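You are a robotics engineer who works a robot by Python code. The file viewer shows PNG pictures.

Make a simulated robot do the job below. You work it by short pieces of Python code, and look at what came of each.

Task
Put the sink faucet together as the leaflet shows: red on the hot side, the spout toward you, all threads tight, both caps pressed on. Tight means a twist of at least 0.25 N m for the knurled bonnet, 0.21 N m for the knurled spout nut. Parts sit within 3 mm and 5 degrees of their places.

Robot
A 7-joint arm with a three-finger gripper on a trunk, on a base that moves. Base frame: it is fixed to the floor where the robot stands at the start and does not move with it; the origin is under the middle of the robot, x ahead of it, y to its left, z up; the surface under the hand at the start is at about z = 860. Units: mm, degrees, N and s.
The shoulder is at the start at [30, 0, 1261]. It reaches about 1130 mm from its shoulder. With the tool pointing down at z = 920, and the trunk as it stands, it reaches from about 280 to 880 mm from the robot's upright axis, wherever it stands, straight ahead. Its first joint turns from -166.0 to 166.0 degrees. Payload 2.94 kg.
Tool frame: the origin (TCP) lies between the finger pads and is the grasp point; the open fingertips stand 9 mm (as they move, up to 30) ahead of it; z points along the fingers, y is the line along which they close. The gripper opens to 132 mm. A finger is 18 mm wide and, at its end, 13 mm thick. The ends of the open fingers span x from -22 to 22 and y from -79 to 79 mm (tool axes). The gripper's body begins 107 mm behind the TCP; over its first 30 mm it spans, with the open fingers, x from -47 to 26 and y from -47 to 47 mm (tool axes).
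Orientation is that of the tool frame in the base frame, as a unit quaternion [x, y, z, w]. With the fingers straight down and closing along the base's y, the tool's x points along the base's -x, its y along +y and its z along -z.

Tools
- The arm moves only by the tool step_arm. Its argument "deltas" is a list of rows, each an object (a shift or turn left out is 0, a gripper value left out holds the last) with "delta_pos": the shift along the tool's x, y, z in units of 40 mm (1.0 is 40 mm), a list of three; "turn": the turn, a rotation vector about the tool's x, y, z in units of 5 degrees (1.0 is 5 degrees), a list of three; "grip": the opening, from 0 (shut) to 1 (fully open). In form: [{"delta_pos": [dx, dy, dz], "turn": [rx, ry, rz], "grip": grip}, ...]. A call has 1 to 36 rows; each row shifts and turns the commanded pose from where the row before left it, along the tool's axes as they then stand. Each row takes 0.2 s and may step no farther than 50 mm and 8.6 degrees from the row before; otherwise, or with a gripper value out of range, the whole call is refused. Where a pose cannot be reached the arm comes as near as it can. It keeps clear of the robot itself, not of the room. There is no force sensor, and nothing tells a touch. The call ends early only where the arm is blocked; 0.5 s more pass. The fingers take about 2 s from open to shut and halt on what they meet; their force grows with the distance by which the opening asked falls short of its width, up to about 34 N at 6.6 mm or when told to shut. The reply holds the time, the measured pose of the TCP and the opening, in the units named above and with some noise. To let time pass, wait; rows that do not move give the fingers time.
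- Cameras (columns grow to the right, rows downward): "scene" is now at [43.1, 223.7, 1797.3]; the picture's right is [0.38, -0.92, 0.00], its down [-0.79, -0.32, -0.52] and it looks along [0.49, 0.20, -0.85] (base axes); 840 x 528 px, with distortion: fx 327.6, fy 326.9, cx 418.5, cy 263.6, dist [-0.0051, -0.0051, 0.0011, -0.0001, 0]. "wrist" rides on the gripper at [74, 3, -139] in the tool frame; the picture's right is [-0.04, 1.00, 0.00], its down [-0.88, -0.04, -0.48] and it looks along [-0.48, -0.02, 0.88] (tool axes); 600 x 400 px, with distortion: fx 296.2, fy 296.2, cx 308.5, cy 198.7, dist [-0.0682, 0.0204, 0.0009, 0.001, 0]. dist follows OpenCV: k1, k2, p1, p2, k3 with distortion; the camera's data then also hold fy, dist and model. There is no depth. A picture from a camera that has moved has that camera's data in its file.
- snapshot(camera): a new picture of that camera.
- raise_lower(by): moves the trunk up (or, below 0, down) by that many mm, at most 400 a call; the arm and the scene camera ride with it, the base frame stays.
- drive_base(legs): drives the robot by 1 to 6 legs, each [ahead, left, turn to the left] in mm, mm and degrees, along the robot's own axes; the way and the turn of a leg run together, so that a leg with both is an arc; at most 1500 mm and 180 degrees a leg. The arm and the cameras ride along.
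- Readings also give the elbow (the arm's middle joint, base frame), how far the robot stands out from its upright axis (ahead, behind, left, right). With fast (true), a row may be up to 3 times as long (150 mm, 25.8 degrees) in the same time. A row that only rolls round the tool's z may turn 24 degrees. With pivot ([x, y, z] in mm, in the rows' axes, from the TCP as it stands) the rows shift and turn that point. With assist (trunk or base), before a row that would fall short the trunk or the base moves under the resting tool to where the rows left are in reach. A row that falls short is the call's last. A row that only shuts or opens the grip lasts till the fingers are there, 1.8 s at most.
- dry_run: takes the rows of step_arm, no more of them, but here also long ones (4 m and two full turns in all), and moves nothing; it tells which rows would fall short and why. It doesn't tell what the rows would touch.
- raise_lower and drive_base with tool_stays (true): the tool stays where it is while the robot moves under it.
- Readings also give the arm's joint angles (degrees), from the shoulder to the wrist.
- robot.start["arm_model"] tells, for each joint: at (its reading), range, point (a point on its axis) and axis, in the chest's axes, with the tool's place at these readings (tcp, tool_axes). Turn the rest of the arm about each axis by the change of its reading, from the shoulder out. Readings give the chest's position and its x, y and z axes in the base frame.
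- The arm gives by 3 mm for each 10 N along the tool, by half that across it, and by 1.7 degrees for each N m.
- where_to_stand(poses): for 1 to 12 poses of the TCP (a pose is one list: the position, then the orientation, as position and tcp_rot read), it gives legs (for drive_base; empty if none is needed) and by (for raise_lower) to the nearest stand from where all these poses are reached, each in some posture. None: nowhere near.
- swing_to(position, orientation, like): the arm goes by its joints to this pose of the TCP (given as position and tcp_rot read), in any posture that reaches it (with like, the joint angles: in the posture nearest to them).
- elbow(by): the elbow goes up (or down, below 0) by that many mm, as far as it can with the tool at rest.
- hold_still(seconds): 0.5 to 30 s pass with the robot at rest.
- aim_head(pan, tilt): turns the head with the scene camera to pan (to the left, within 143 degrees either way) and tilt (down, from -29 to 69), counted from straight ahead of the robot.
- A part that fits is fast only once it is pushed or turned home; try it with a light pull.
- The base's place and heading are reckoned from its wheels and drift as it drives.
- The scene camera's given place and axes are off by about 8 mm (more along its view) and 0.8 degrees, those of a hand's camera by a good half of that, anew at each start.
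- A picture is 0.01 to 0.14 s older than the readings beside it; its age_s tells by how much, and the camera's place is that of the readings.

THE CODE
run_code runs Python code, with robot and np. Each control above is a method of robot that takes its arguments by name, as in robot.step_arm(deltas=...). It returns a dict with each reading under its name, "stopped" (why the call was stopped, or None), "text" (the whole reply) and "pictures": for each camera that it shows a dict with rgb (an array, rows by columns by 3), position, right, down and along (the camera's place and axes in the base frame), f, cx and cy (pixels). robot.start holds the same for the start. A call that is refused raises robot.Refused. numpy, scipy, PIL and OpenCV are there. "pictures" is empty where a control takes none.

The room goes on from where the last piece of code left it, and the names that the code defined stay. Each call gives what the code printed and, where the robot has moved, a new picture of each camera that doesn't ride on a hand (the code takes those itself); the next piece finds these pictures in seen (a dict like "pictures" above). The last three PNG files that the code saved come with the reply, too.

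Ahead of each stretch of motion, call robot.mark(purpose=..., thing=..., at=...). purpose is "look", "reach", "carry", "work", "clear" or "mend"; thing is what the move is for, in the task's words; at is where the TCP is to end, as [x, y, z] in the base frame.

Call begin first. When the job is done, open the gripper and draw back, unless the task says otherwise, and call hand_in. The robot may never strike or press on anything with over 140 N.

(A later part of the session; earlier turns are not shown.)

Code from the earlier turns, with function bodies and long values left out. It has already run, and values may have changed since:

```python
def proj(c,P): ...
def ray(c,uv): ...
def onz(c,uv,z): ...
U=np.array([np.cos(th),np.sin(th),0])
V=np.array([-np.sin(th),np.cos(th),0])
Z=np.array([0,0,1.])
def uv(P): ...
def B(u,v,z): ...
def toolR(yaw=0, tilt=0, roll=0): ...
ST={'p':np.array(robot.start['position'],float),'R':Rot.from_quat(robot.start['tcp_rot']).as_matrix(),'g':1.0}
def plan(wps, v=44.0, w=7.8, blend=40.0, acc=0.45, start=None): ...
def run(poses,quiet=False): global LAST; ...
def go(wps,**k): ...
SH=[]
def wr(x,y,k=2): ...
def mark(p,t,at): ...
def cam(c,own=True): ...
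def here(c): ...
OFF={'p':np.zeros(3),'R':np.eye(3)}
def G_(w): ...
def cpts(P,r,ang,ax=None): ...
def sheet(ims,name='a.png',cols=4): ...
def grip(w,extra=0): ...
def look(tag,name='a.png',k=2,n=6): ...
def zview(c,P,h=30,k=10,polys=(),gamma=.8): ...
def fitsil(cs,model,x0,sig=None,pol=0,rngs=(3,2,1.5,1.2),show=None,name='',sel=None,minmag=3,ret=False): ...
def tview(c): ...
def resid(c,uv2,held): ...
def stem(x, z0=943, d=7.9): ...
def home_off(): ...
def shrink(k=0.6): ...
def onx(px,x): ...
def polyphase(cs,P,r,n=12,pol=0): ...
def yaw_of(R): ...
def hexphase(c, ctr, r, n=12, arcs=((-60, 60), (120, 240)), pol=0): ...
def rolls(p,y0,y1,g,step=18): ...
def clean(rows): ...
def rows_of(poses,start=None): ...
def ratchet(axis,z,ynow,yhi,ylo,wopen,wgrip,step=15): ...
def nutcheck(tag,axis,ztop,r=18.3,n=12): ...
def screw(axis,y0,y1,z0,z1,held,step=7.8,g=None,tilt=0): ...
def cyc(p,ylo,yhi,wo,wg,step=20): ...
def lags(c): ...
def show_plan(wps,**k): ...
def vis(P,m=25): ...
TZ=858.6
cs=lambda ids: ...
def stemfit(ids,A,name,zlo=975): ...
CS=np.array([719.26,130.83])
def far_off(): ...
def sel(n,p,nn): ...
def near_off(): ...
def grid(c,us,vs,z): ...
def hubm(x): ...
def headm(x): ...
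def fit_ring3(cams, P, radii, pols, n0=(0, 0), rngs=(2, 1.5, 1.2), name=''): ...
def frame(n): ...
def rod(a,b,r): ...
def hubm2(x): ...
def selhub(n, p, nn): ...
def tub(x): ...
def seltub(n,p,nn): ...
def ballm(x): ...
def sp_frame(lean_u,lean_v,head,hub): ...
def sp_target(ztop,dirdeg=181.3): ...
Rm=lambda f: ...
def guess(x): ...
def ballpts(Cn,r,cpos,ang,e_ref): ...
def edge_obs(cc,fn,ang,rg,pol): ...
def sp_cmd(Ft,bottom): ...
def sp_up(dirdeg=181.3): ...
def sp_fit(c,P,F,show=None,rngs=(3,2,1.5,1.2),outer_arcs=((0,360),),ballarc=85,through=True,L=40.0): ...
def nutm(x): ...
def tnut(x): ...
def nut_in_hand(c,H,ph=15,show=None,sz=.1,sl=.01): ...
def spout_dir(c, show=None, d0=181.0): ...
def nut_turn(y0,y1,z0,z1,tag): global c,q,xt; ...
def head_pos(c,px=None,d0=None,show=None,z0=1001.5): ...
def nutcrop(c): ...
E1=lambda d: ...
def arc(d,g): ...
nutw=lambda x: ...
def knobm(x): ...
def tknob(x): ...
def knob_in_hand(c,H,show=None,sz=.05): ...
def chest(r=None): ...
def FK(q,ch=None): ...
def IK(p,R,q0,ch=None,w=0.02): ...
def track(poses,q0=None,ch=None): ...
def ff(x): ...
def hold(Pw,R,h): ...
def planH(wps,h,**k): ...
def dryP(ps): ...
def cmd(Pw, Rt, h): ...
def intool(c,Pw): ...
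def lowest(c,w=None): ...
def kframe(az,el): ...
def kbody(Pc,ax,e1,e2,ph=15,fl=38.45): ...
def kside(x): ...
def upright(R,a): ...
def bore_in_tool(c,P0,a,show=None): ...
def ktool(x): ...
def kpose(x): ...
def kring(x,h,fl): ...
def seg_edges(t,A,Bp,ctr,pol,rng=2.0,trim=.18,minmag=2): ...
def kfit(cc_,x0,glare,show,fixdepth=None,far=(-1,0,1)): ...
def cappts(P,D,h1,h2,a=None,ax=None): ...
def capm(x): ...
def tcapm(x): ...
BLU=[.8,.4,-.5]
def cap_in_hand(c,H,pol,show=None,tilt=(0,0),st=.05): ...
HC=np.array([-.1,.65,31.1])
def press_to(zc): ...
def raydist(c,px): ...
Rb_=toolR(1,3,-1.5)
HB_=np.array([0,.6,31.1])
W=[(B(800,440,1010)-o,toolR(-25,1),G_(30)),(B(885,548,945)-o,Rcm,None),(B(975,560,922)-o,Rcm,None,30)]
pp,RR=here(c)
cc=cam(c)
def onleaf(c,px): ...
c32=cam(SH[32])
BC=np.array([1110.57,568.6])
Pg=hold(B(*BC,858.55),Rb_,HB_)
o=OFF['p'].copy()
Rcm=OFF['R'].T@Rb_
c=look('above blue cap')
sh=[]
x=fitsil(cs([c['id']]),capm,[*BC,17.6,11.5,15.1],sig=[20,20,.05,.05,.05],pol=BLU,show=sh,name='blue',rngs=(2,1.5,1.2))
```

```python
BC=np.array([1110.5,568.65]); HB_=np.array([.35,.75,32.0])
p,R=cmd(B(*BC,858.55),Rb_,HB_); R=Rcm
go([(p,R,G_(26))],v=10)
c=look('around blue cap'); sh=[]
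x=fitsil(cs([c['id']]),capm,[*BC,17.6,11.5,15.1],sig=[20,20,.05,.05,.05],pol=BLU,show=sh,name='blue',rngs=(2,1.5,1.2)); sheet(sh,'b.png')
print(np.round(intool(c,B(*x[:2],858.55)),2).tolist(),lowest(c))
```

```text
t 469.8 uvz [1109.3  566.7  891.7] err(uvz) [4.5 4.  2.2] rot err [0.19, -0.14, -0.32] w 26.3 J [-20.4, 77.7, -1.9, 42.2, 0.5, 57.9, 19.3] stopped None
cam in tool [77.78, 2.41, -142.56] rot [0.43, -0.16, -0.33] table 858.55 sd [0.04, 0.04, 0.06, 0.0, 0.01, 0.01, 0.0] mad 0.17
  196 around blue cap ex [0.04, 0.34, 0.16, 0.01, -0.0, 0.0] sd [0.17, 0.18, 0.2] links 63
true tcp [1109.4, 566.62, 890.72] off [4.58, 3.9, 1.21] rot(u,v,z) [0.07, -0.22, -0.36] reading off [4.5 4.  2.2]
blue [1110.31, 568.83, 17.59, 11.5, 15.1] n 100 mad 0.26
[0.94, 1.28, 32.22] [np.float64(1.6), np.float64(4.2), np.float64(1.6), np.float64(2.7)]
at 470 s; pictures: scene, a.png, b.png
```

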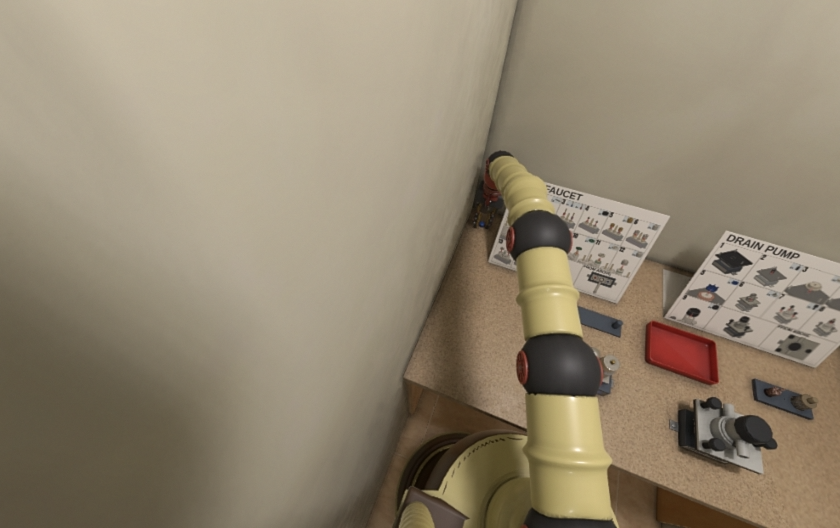

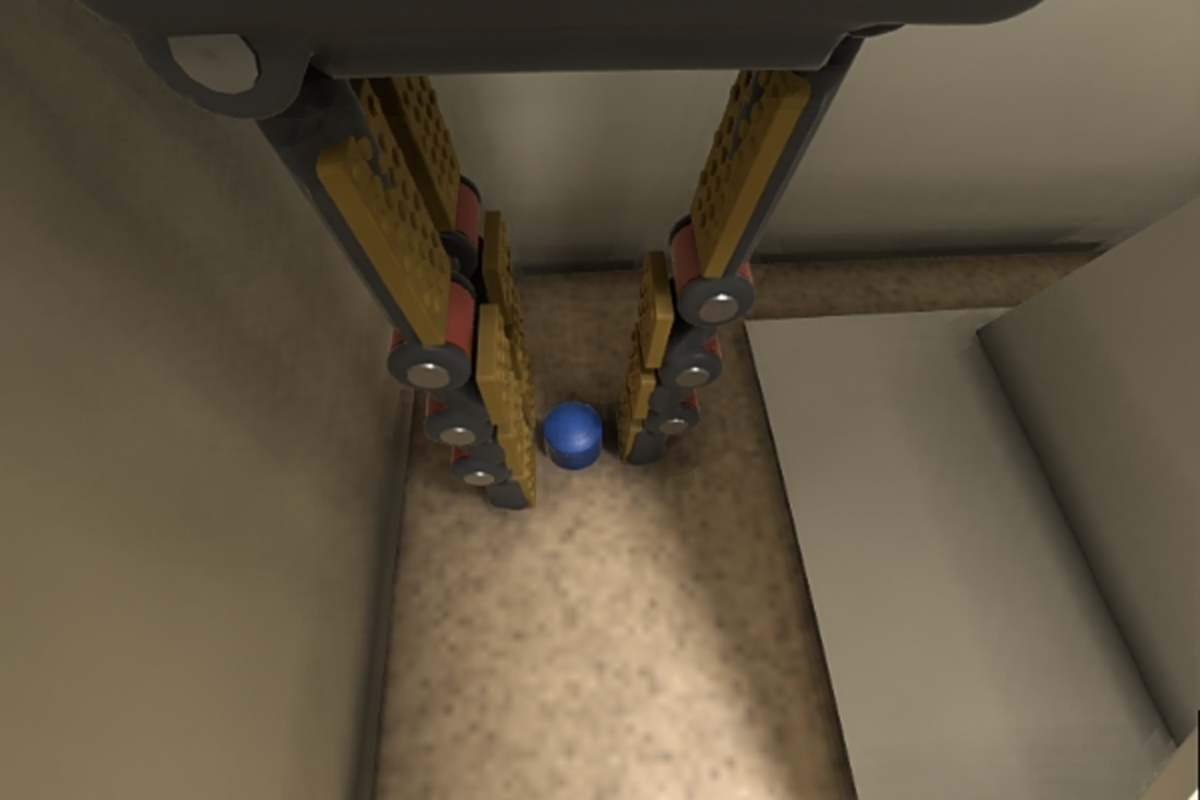

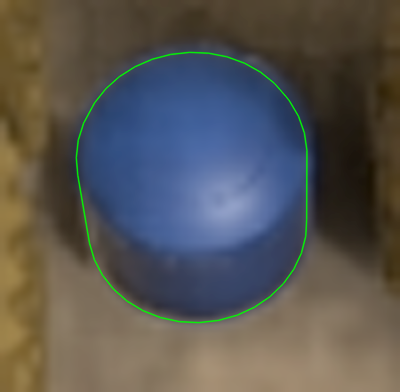

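```python
p=ST['p']-U*.45+V*.3-Z*.7
run([(p,Rcm,G_(20)),(p,Rcm,0.)],quiet=True); grip(0)
c=look('blue cap gripped'); print(lowest(c)); sh=[]
HCb=intool(c,B(*BC,858.55)); print(np.round(HCb,2).tolist())
def cap_in_hand2(c,H,pol,show=None,tilt=(0,0),st=(.02,.02)): return fitsil([tview(c)],tcapm,[*H,*tilt],sig=[5,5,.02,*st],pol=pol,show=show,name='cap in tool',rngs=(2,1.5,1.2))
cap_in_hand2(c,HCb,BLU,sh); cap_in_hand2(c,HCb,BLU,sh,st=(5,5)); sh.append(zview(tview(c),HC,25,8)); sh.append(zview(tview(SH[185]),HC,25,8)); sheet(sh,'b.png')
```

```text
t 472.2 uvz [1109.5  565.   891. ] err(uvz) [5.1 2.  2.2] rot err [-0.21, -0.02, -0.33] w 16.2 J [-20.4, 77.8, -2.0, 42.0, 0.3, 58.4, 19.4] stopped None
cam in tool [77.78, 2.42, -142.56] rot [0.43, -0.16, -0.33] table 858.55 sd [0.04, 0.04, 0.06, 0.0, 0.01, 0.01, 0.0] mad 0.17
  197 blue cap gripped ex [-0.63, 0.29, 0.16, 0.01, 0.02, -0.0] sd [0.17, 0.18, 0.18] links 76
true tcp [1108.7, 566.11, 890.56] off [4.32, 3.09, 1.75] rot(u,v,z) [-0.23, 0.08, -0.32] reading off [5.1 2.  2.2]
[np.float64(2.1), np.float64(4.4), np.float64(2.4), np.float64(3.4)]
[-0.14, 1.76, 32.11]
cap in tool [0.07, 0.49, 32.11, 0.0, -0.0] n 96 mad 0.15
cap in tool [0.04, 0.43, 32.11, 0.66, -0.27] n 97 mad 0.13
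at 472 s; pictures: scene, a.png, b.png
```

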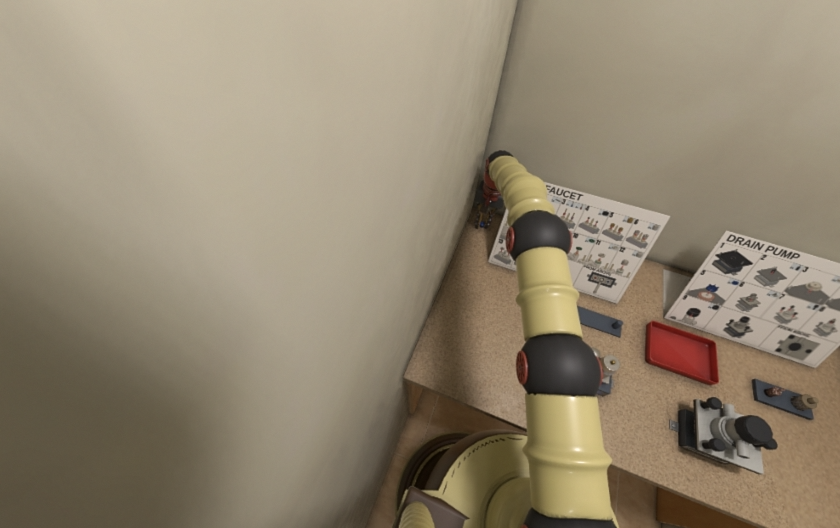

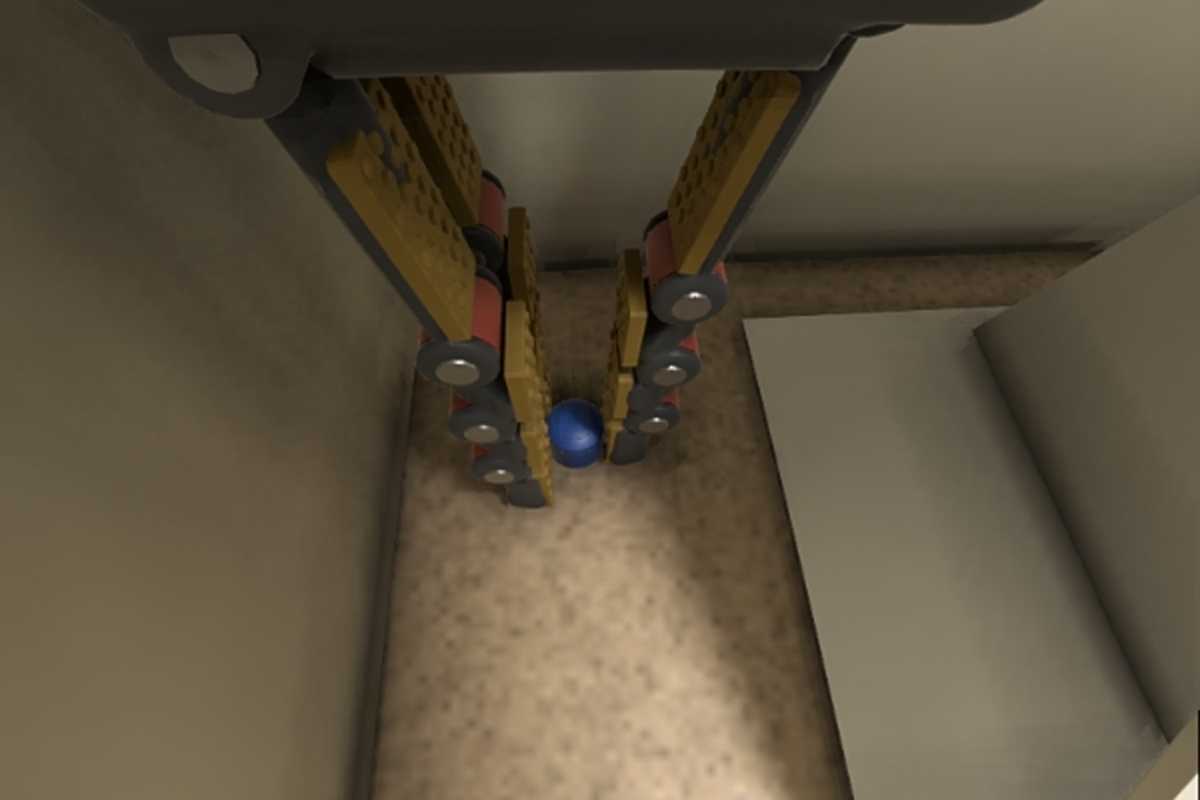

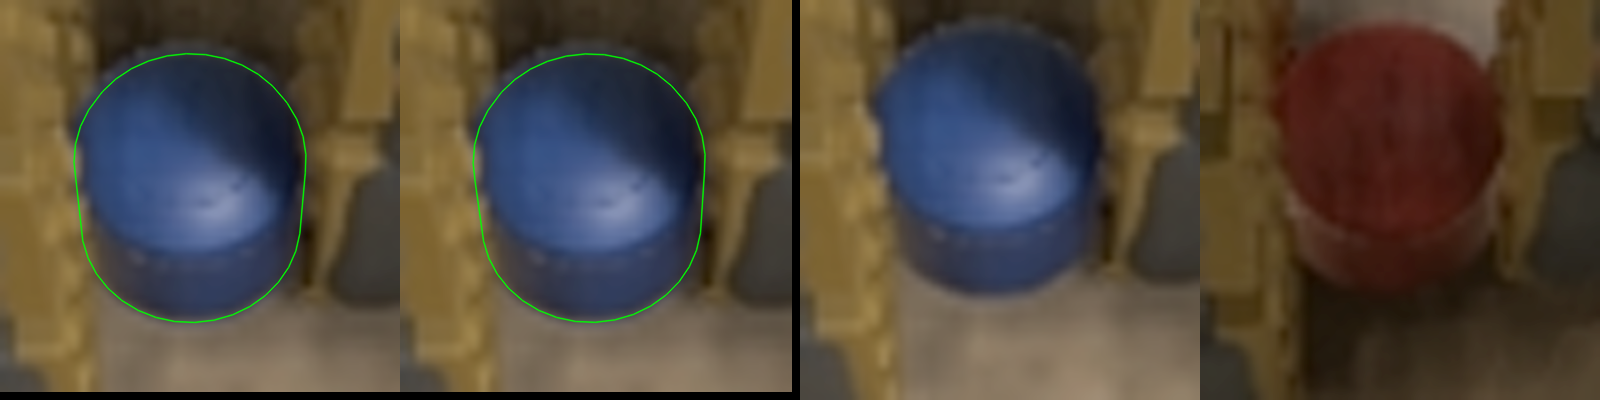

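```python
o1=OFF['p'].copy(); o=B(3.5,4.0,2.0)-B(0,0,0); Rk=OFF['R'].T@toolR(-80,2)
tgc=CS[:2]+np.array([0,.3])
W=[(B(1104,566.5,918)-o1,Rcm,0.,14),(B(975,562,930)-o1,Rcm,0.,22),(B(905,510,965)-o,toolR(-6,2),0.),(B(815,300,1062)-o,toolR(-52,2),0.),(B(*tgc,1060)-o,Rk,0.)]
ps=plan(W,v=30,w=6,blend=22)
for (P,R,g),(q,e) in list(zip(ps,track(ps)))[::2]:
    print(np.round(uv(P+o)).tolist(),np.round(q).tolist(),round(e,1),g,'cam',np.round(uv(P+o+R@np.array([103,0,-130]))).tolist())
dryP(ps)
```

```text
[1107.0, 567.0, 897.0] [-20.0, 77.0, -2.0, 43.0, 0.0, 58.0, 19.0] 0.0 0.0 cam [997.0, 561.0, 1021.0]
[1091.0, 567.0, 919.0] [-21.0, 71.0, -0.0, 49.0, 0.0, 56.0, 19.0] 0.0 0.0 cam [982.0, 561.0, 1043.0]
[1048.0, 565.0, 923.0] [-22.0, 63.0, 4.0, 61.0, 0.0, 49.0, 20.0] 0.0 0.0 cam [938.0, 560.0, 1048.0]
[1005.0, 564.0, 927.0] [-23.0, 56.0, 7.0, 70.0, 0.0, 43.0, 22.0] 0.0 0.0 cam [895.0, 558.0, 1052.0]
[960.0, 552.0, 937.0] [-24.0, 49.0, 10.0, 79.0, -0.0, 38.0, 24.0] 0.0 0.0 cam [851.0, 550.0, 1062.0]
[916.0, 518.0, 959.0] [-23.0, 41.0, 12.0, 88.0, -1.0, 36.0, 29.0] 0.0 0.0 cam [809.0, 527.0, 1085.0]
[889.0, 472.0, 983.0] [-20.0, 35.0, 14.0, 96.0, -2.0, 34.0, 36.0] 0.0 0.0 cam [785.0, 498.0, 1109.0]
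[867.0, 422.0, 1006.0] [-16.0, 29.0, 14.0, 101.0, -3.0, 33.0, 44.0] 0.0 0.0 cam [770.0, 468.0, 1132.0]
[846.0, 371.0, 1029.0] [-12.0, 24.0, 15.0, 107.0, -3.0, 33.0, 50.0] 0.0 0.0 cam [759.0, 435.0, 1155.0]
[824.0, 321.0, 1052.0] [-7.0, 19.0, 15.0, 111.0, -3.0, 34.0, 56.0] 0.0 0.0 cam [751.0, 400.0, 1179.0]
[798.0, 269.0, 1062.0] [-1.0, 15.0, 15.0, 115.0, -3.0, 33.0, 60.0] 0.0 0.0 cam [739.0, 359.0, 1188.0]
[768.0, 218.0, 1061.0] [6.0, 12.0, 16.0, 119.0, -3.0, 31.0, 62.0] 0.0 0.0 cam [724.0, 315.0, 1188.0]
[739.0, 166.0, 1060.0] [13.0, 10.0, 17.0, 122.0, -3.0, 30.0, 64.0] 0.0 0.0 cam [709.0, 269.0, 1187.0]
[719.0, 131.0, 1060.0] [18.0, 10.0, 17.0, 123.0, -3.0, 29.0, 64.0] 0.0 0.0 cam [700.0, 236.0, 1187.0]
27 rows; every row is in reach
at 472 s; pictures: scene
```

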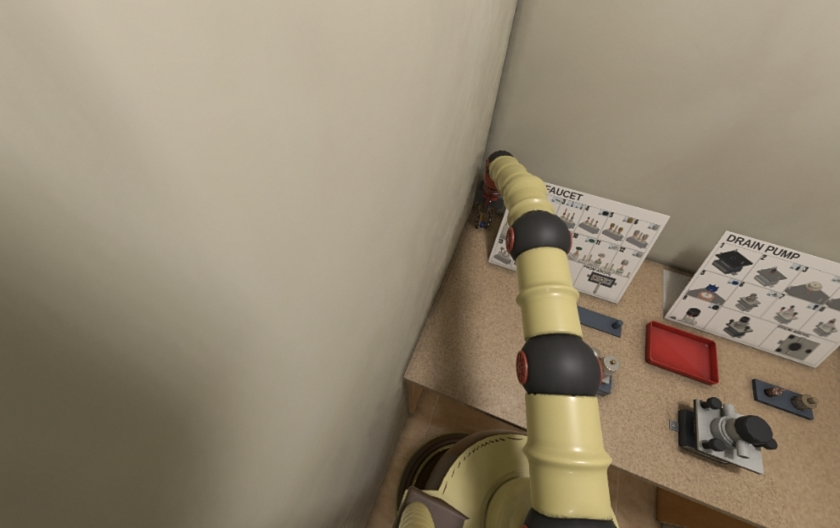

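```python
mark('carry','blue cap',B(*tgc,1018.7))
run(ps)
c=look('blue cap above cold'); sh=[]
HCb=np.array([.07,.49,32.1])
cap_in_hand2(c,HCb,BLU,sh); cap_in_hand2(c,HCb,BLU,sh,st=(5,5)); resid(c,tgc,HCb)
cc=cam(c); a=np.radians(np.arange(0,361,10))
sh.append(zview(cc,B(*CS[:2],990),30,9,[proj(cc,cpts(B(*CS[:2],995.8),3.0,a)),proj(cc,cpts(B(*CS[:2],994.8),3.95,a)),proj(cc,cpts(B(*CS[:2],986.1),4.5,a))],gamma=1))
sh.append(zview(cc,B(*CS[:2],990),30,9,gamma=1))
sh.append(zview(tview(c),HC,25,10)); sh.append(zview(tview(SH[197]),HC,25,10)); sh.append(zview(tview(SH[186]),HC,25,10))
sheet(sh,'b.png',cols=3)
```

```text
t 478.7 uvz [ 719.2  130.9 1059.7] err(uvz) [3.4 3.8 1.7] rot err [-0.08, -0.01, -0.07] w 16.2 J [17.2, 7.9, 21.1, 120.3, -3.4, 29.5, 65.7] stopped None
cam in tool [77.79, 2.41, -142.56] rot [0.43, -0.16, -0.33] table 858.55 sd [0.04, 0.04, 0.06, 0.0, 0.01, 0.01, 0.0] mad 0.17
  198 blue cap above cold ex [-0.72, 0.94, -0.01, -0.01, -0.09, -0.06] sd [0.07, 0.08, 0.06] links 2371
true tcp [718.74, 132.29, 1059.79] off [2.98, 5.16, 1.79] rot(u,v,z) [-0.21, -0.06, -0.13] reading off [3.4 3.8 1.7]
cap in tool [-0.24, 0.42, 32.1, -0.0, 0.0] n 95 mad 0.34
cap in tool [0.31, 0.42, 32.1, 0.47, 5.18] n 98 mad 0.14
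held point at [719.48, 131.35, 1027.71] miss [0.22, 0.22]
at 479 s; pictures: scene, a.png, b.png
```

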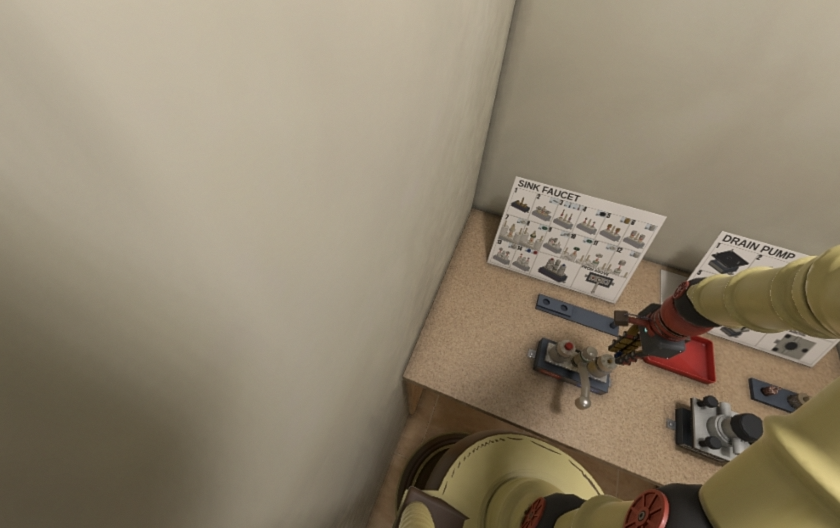

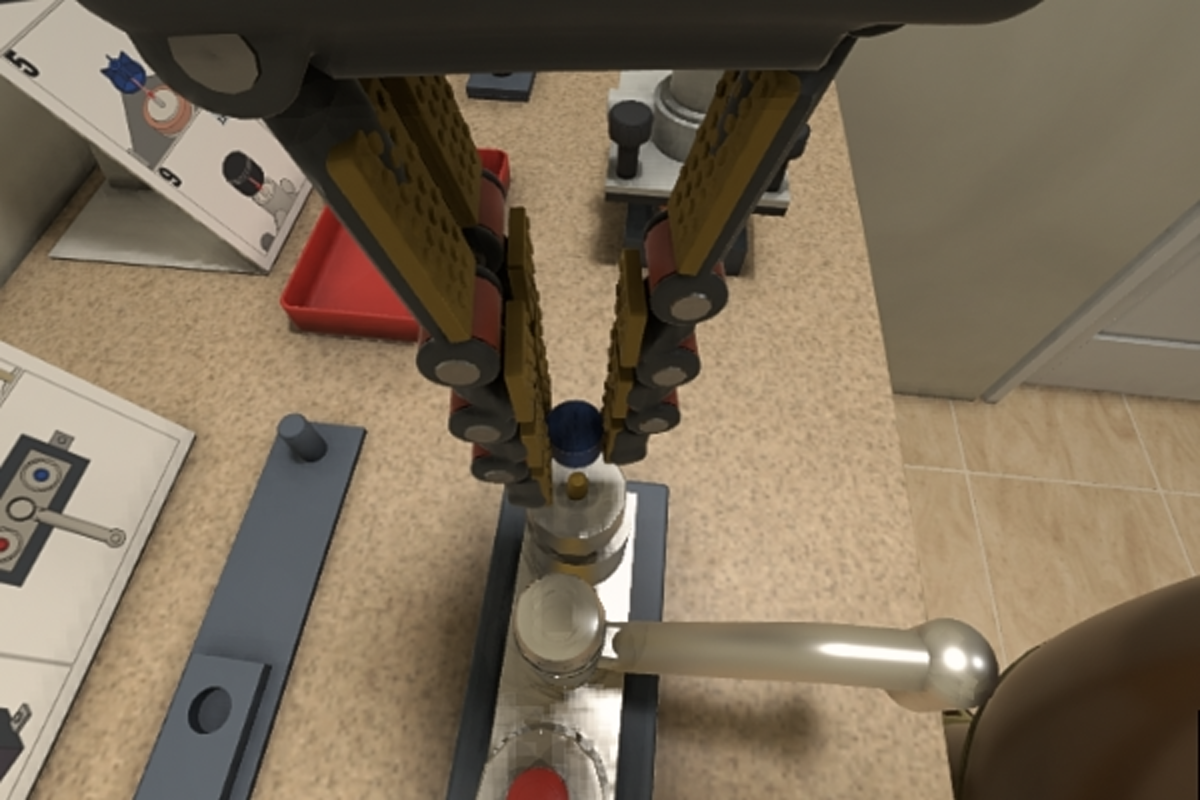

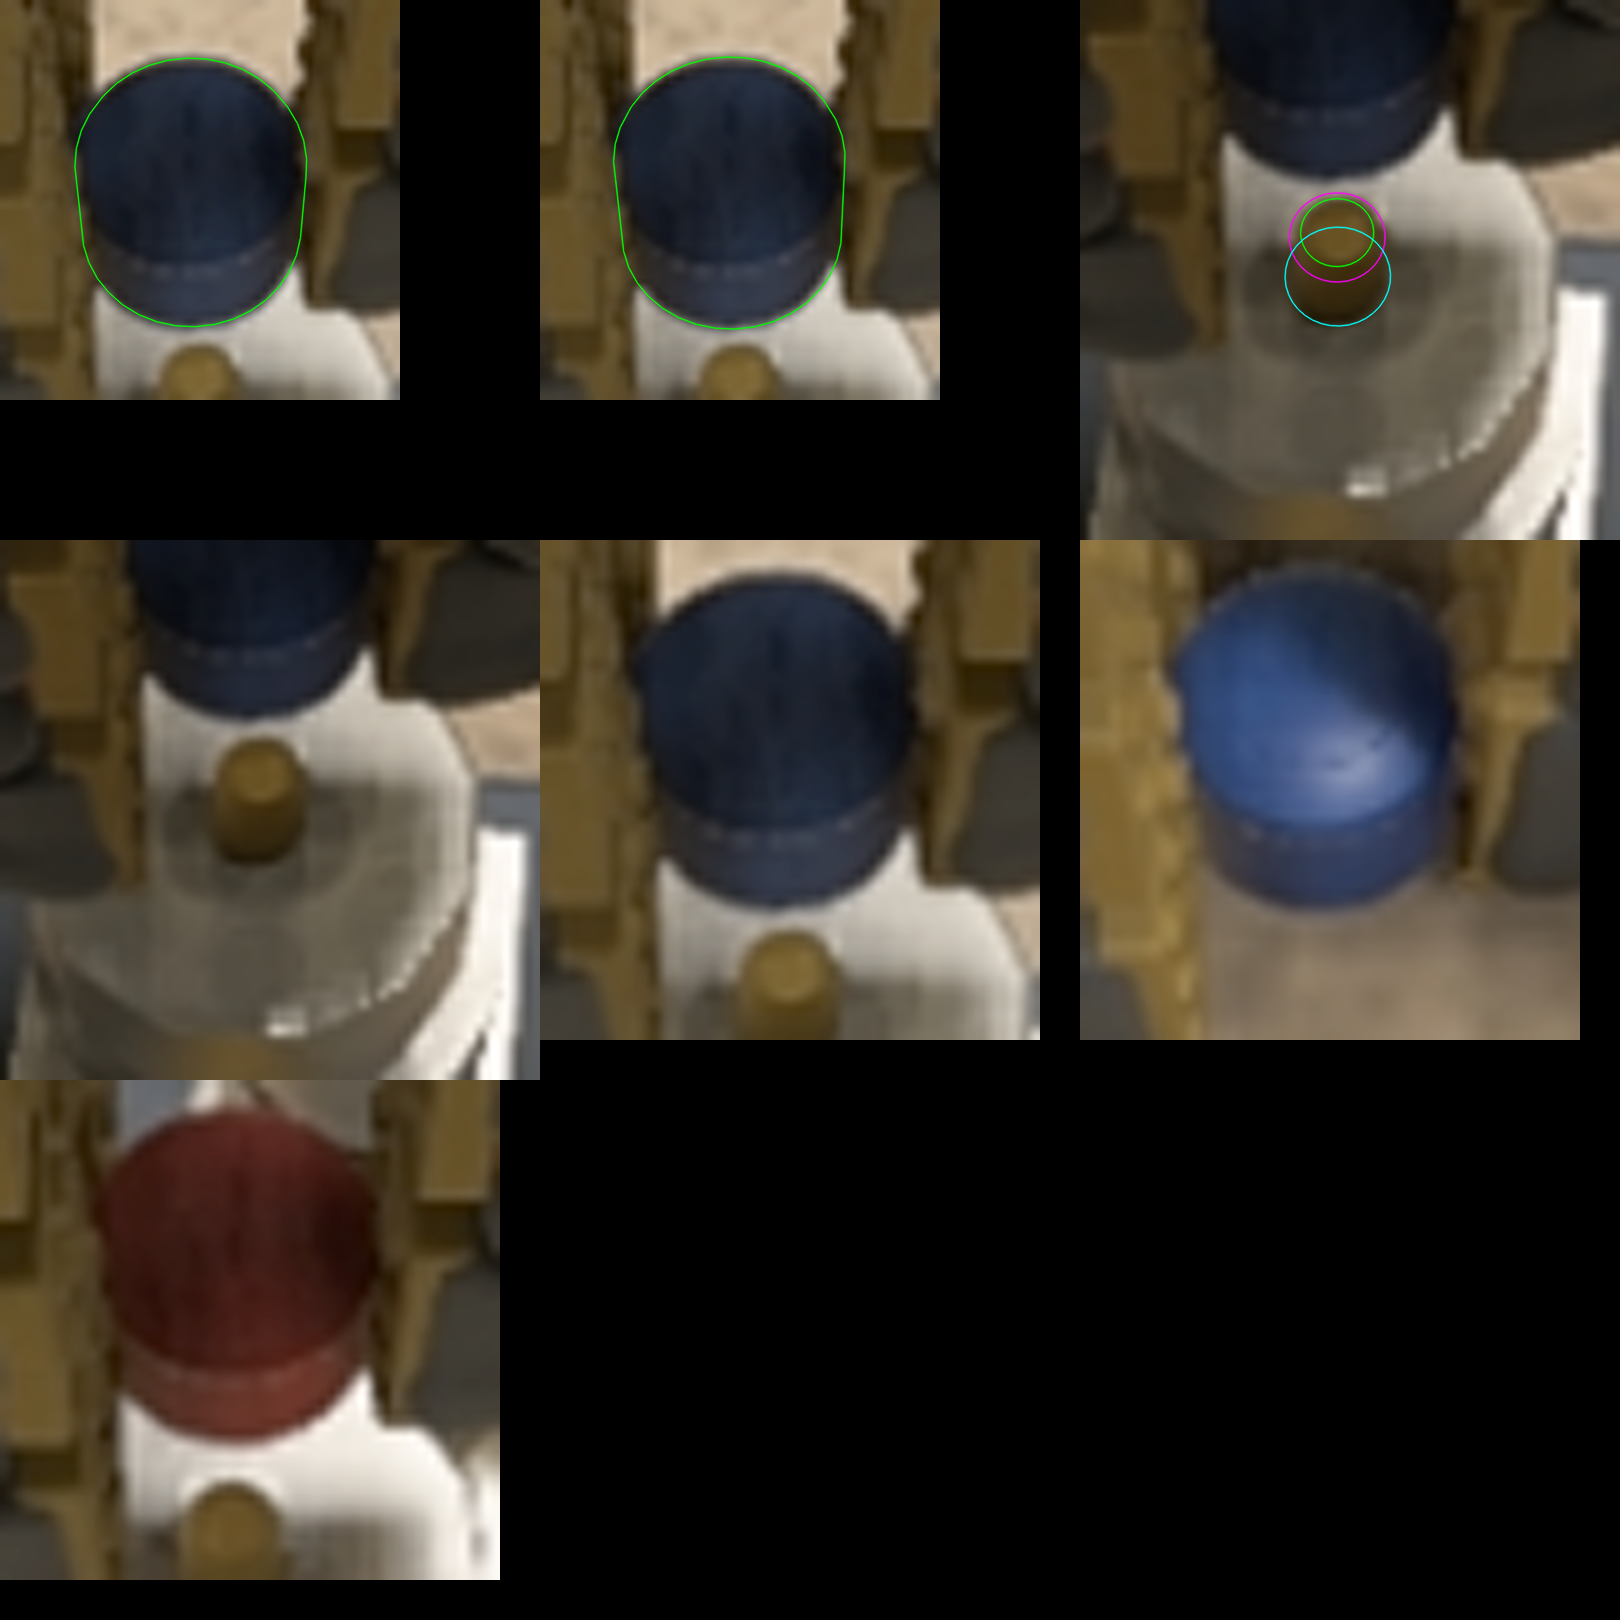

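```python
HCb=np.array([.45,.45,32.1]); tgc=np.array([719.1,131.0]); Rt=toolR(-80,3.3)
p,Rk=cmd(B(*tgc,998.6),Rt,HCb)
go([(p+Z*12+U*.3,Rk,0.),(p+U*.5,Rk,0.)],v=12,blend=4)
c=look('blue cap at tip'); sh=[]
cap_in_hand2(c,HCb,BLU,sh,tilt=(0,3.5)); resid(c,tgc,HCb); sh.append(zview(tview(c),HC,30,9,gamma=.8)); sheet(sh,'b.png')
```

```text
t 479.9 uvz [ 718.7  131.1 1029.9] err(uvz) [2.8 4.  1. ] rot err [0.15, -0.26, -0.02] w 16.2 J [16.6, 10.1, 23.5, 119.9, -6.3, 24.9, 69.1] stopped None
cam in tool [77.79, 2.42, -142.56] rot [0.43, -0.16, -0.33] table 858.55 sd [0.04, 0.04, 0.06, 0.0, 0.01, 0.01, 0.0] mad 0.17
  199 blue cap at tip ex [-0.19, 1.05, -0.09, 0.08, 0.04, 0.01] sd [0.07, 0.07, 0.06] links 2540
true tcp [719.36, 132.21, 1029.45] off [3.43, 5.07, 0.57] rot(u,v,z) [-0.0, -0.23, -0.04] reading off [2.8 4.  1. ]
cap in tool [0.03, 0.5, 32.1, -0.0, 3.5] n 81 mad 0.31
held point at [720.15, 131.03, 997.38] miss [1.05, 0.03]
at 480 s; pictures: scene, a.png, b.png
```

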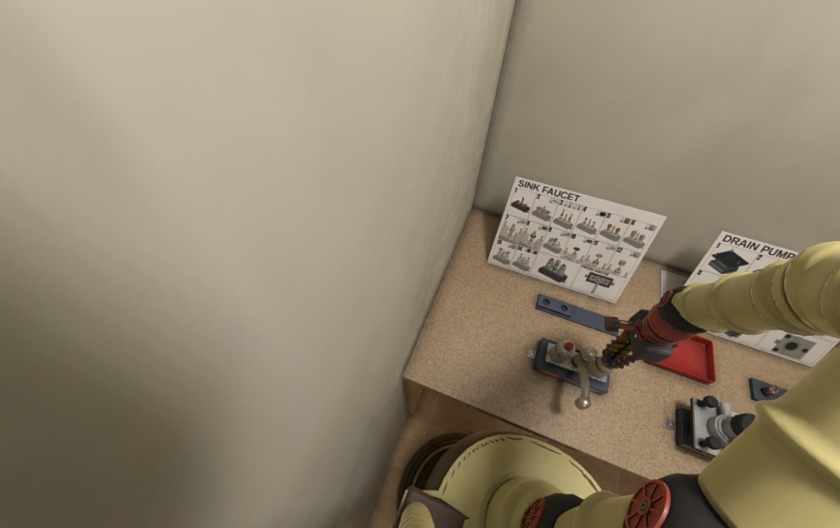

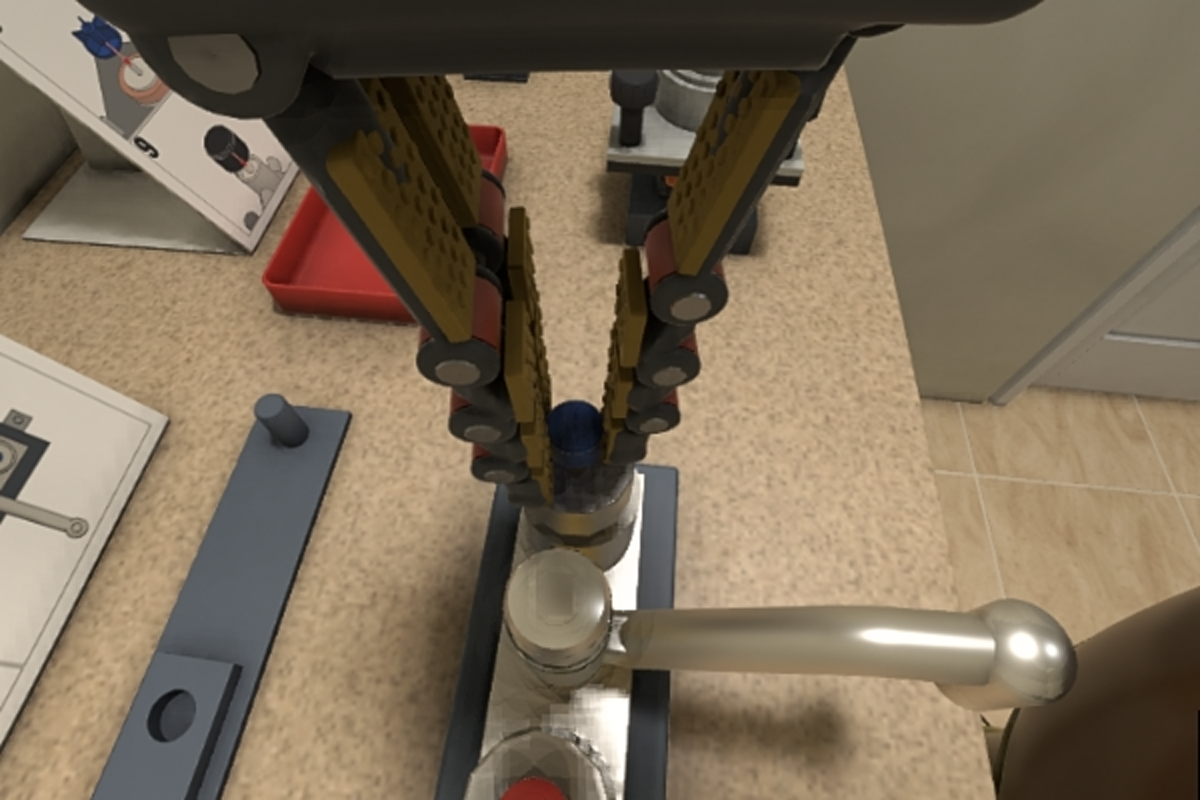

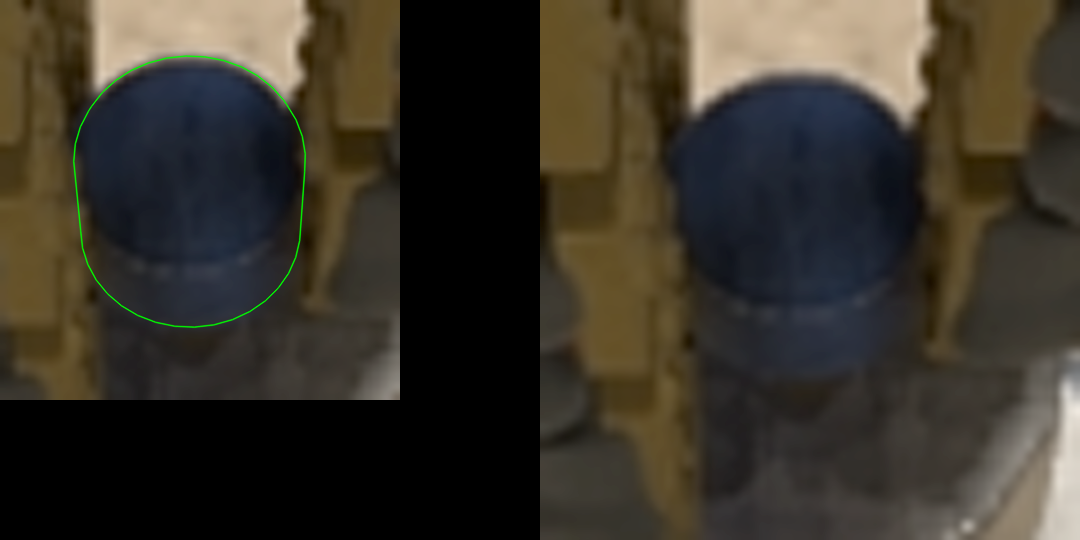

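```python
HCb=np.array([.3,.47,32.1]); Rt=OFF['R']@Rk
p=hold(B(*tgc,991.0),Rt,HCb)-OFF['p']
run([(p+Z*6,Rk,0.),(p+Z*4.8,Rk,0.),(p+Z*2.5,Rk,0.),(p,Rk,0.)])
c=look('blue cap entered'); sh=[]
cap_in_hand2(c,HCb,BLU,sh,tilt=(0,3.5)); q=resid(c,tgc,HCb); sh.append(zview(tview(c),HC,30,9,gamma=.8)); sheet(sh,'b.png')
```

```text
t 481.1 uvz [ 717.6  131.6 1022.7] err(uvz) [2.7 4.3 0.2] rot err [0.04, -0.21, -0.03] w 16.2 J [16.7, 10.6, 24.0, 119.8, -6.4, 24.0, 69.0] stopped None
cam in tool [77.79, 2.42, -142.56] rot [0.43, -0.16, -0.33] table 858.55 sd [0.04, 0.04, 0.06, 0.0, 0.01, 0.01, 0.0] mad 0.17
  200 blue cap entered ex [0.79, 0.22, 0.29, 0.07, 0.05, -0.01] sd [0.07, 0.07, 0.05] links 2580
true tcp [717.88, 131.63, 1022.56] off [3.03, 4.38, 0.07] rot(u,v,z) [0.02, -0.21, -0.01] reading off [2.7 4.3 0.2]
cap in tool [0.02, 0.51, 32.1, -0.0, 3.5] n 67 mad 0.25
held point at [718.7, 130.32, 990.5] miss [-0.4, -0.68]
at 481 s; pictures: scene, a.png, b.png
```

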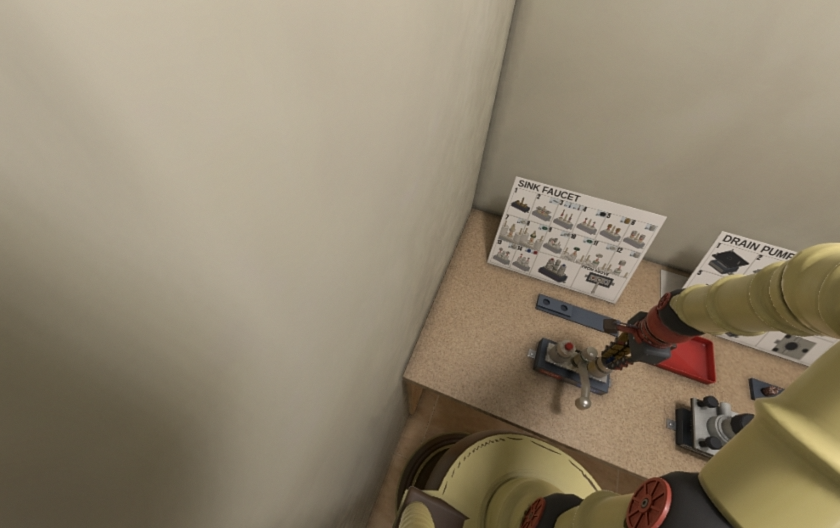

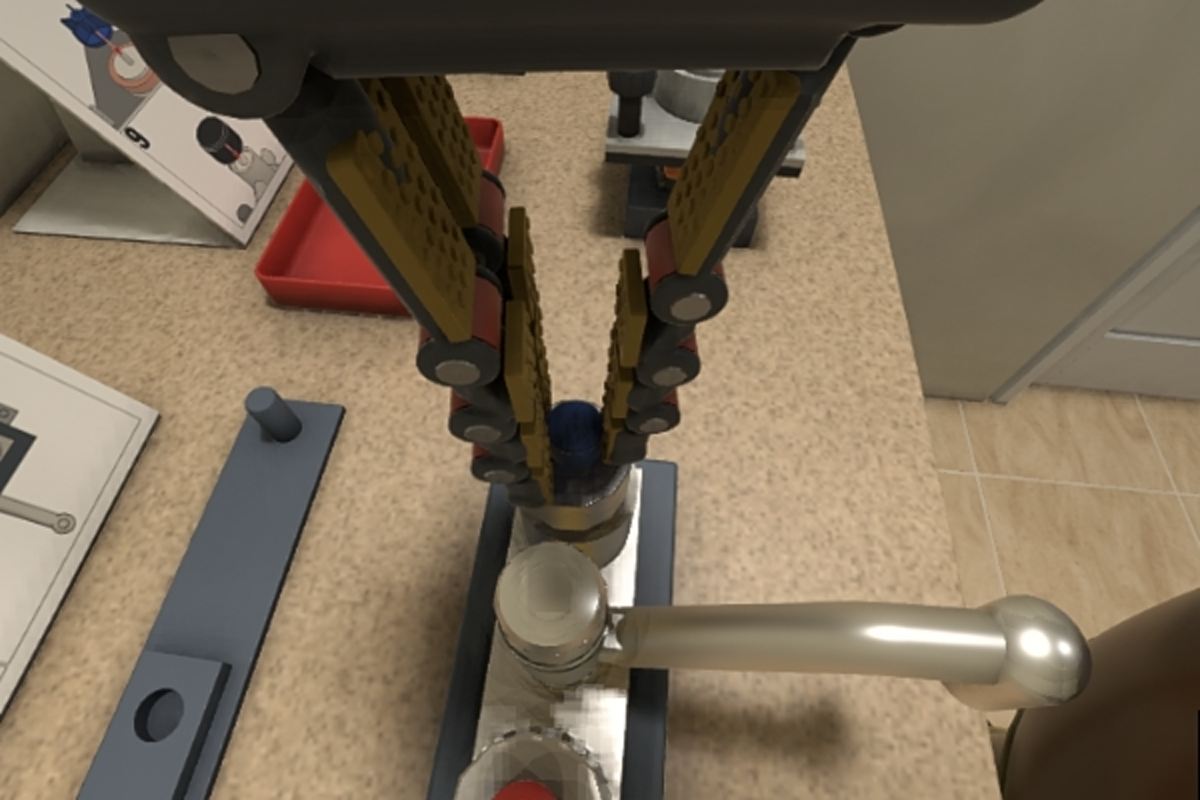

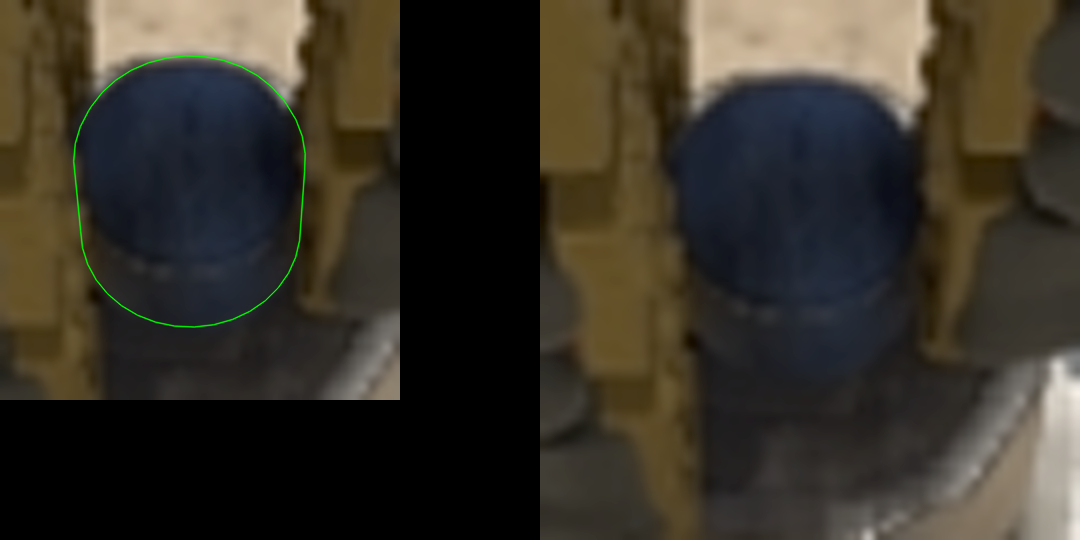

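```python
mark('work','blue cap',B(*tgc,1018.7))
p0=ST['p'].copy()+U*.3+V*.5; z0=990.5
go([(p0+Z*(978.5-z0),Rk,0.)],v=3)
c=look('blue cap press'); q=resid(c,tgc,HCb); print('asked 978.5 got',round(q[2],2),'force ~',round((q[2]-978.5)/.3,1),[round(z_+TZ,1) for z_ in lowest(c)]); sh=[]
cap_in_hand2(c,HCb,BLU,sh,tilt=(0,3.5)); sh.append(zview(tview(c),HC,30,9,gamma=.8)); sh.append(zview(tview(SH[200]),HC,30,9,gamma=.8)); sheet(sh,'b.png')
```

```text
t 482.5 uvz [ 718.2  130.9 1018.5] err(uvz) [3.1 3.2 8. ] rot err [0.15, -0.26, 0.02] w 16.2 J [16.5, 11.3, 24.4, 119.3, -6.8, 23.3, 69.6] stopped None
cam in tool [77.8, 2.42, -142.56] rot [0.43, -0.16, -0.33] table 858.55 sd [0.04, 0.04, 0.06, 0.0, 0.01, 0.01, 0.0] mad 0.17
  201 blue cap press ex [-0.8, 0.79, -0.35, 0.01, -0.09, -0.02] sd [0.06, 0.07, 0.06] links 2782
true tcp [718.23, 131.95, 1017.83] off [3.09, 4.2, 7.34] rot(u,v,z) [-0.06, -0.39, 0.01] reading off [3.1 3.2 8. ]
held point at [719.16, 130.6, 985.77] miss [0.06, -0.4]
asked 978.5 got 985.77 force ~ 24.2 [np.float64(987.8), np.float64(990.2), np.float64(988.4), np.float64(989.4)]
cap in tool [0.19, 0.38, 32.1, -0.0, 3.5] n 88 mad 0.25
at 483 s; pictures: scene, a.png, b.png
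```

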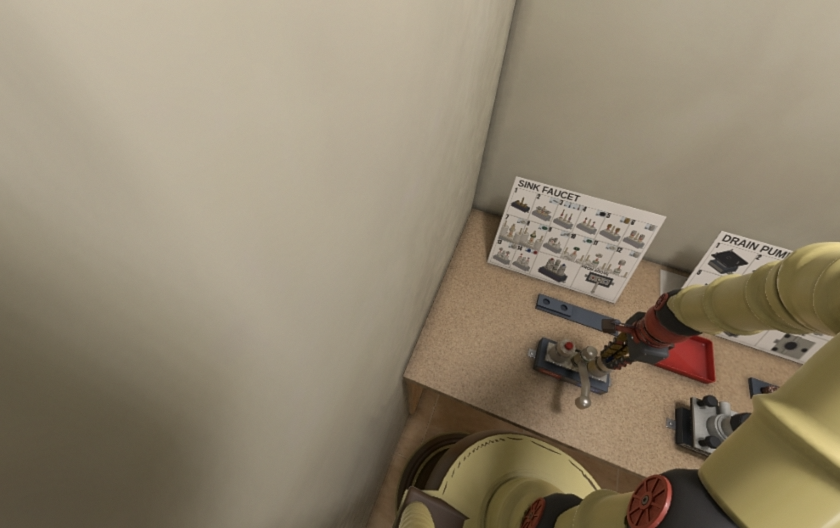

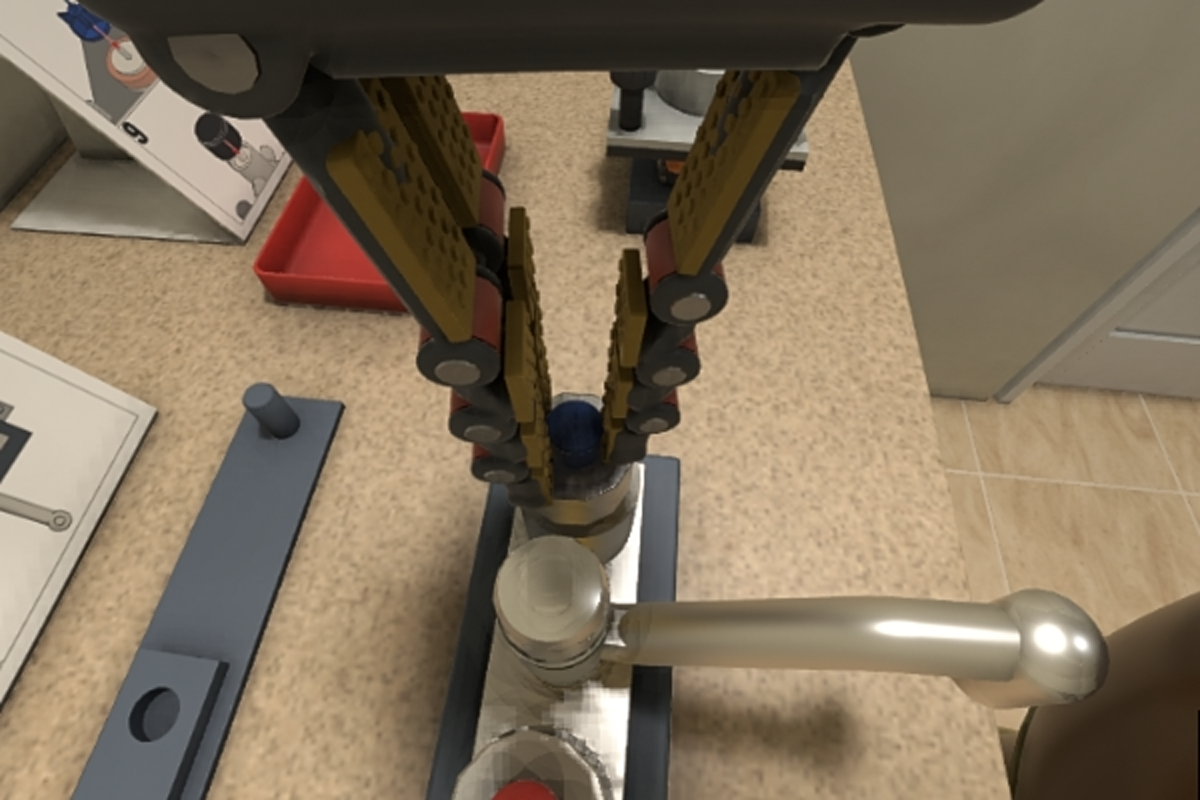

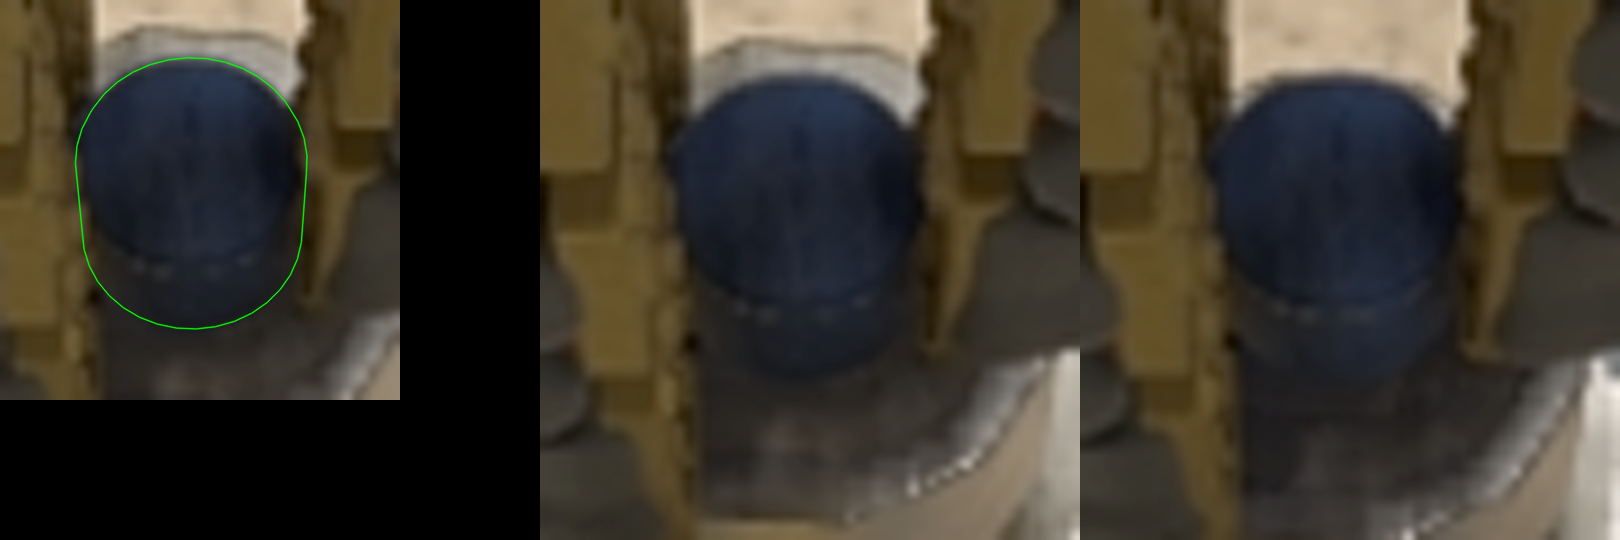

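```python
go([(p0+Z*(987.9-z0),Rk,0.)],v=5)
c=look('blue cap pull'); q=resid(c,tgc,HCb); print('asked 987.9 got',round(q[2],2)); sh=[]
cap_in_hand2(c,HCb,BLU,sh,tilt=(0,3.5)); sh.append(zview(tview(c),HC,30,9,gamma=.8)); sheet(sh,'b.png')
```

```text
t 483.8 uvz [ 717.   130.  1020.7] err(uvz) [1.9 2.3 0.8] rot err [0.15, -0.26, 0.02] w 16.2 J [16.7, 10.5, 24.2, 119.9, -6.6, 23.6, 69.2] stopped None
cam in tool [77.81, 2.42, -142.57] rot [0.43, -0.16, -0.33] table 858.55 sd [0.04, 0.04, 0.06, 0.0, 0.01, 0.01, 0.0] mad 0.17
  202 blue cap pull ex [-0.43, 0.91, 0.24, -0.01, -0.09, 0.0] sd [0.06, 0.07, 0.05] links 2862
true tcp [717.53, 132.05, 1021.81] off [2.39, 4.29, 1.92] rot(u,v,z) [-0.05, -0.39, -0.01] reading off [1.9 2.3 0.8]
held point at [718.45, 130.69, 989.75] miss [-0.65, -0.31]
asked 987.9 got 989.75
cap in tool [-0.01, 0.51, 32.1, -0.0, 3.5] n 69 mad 0.25
at 484 s; pictures: scene, a.png, b.png
```

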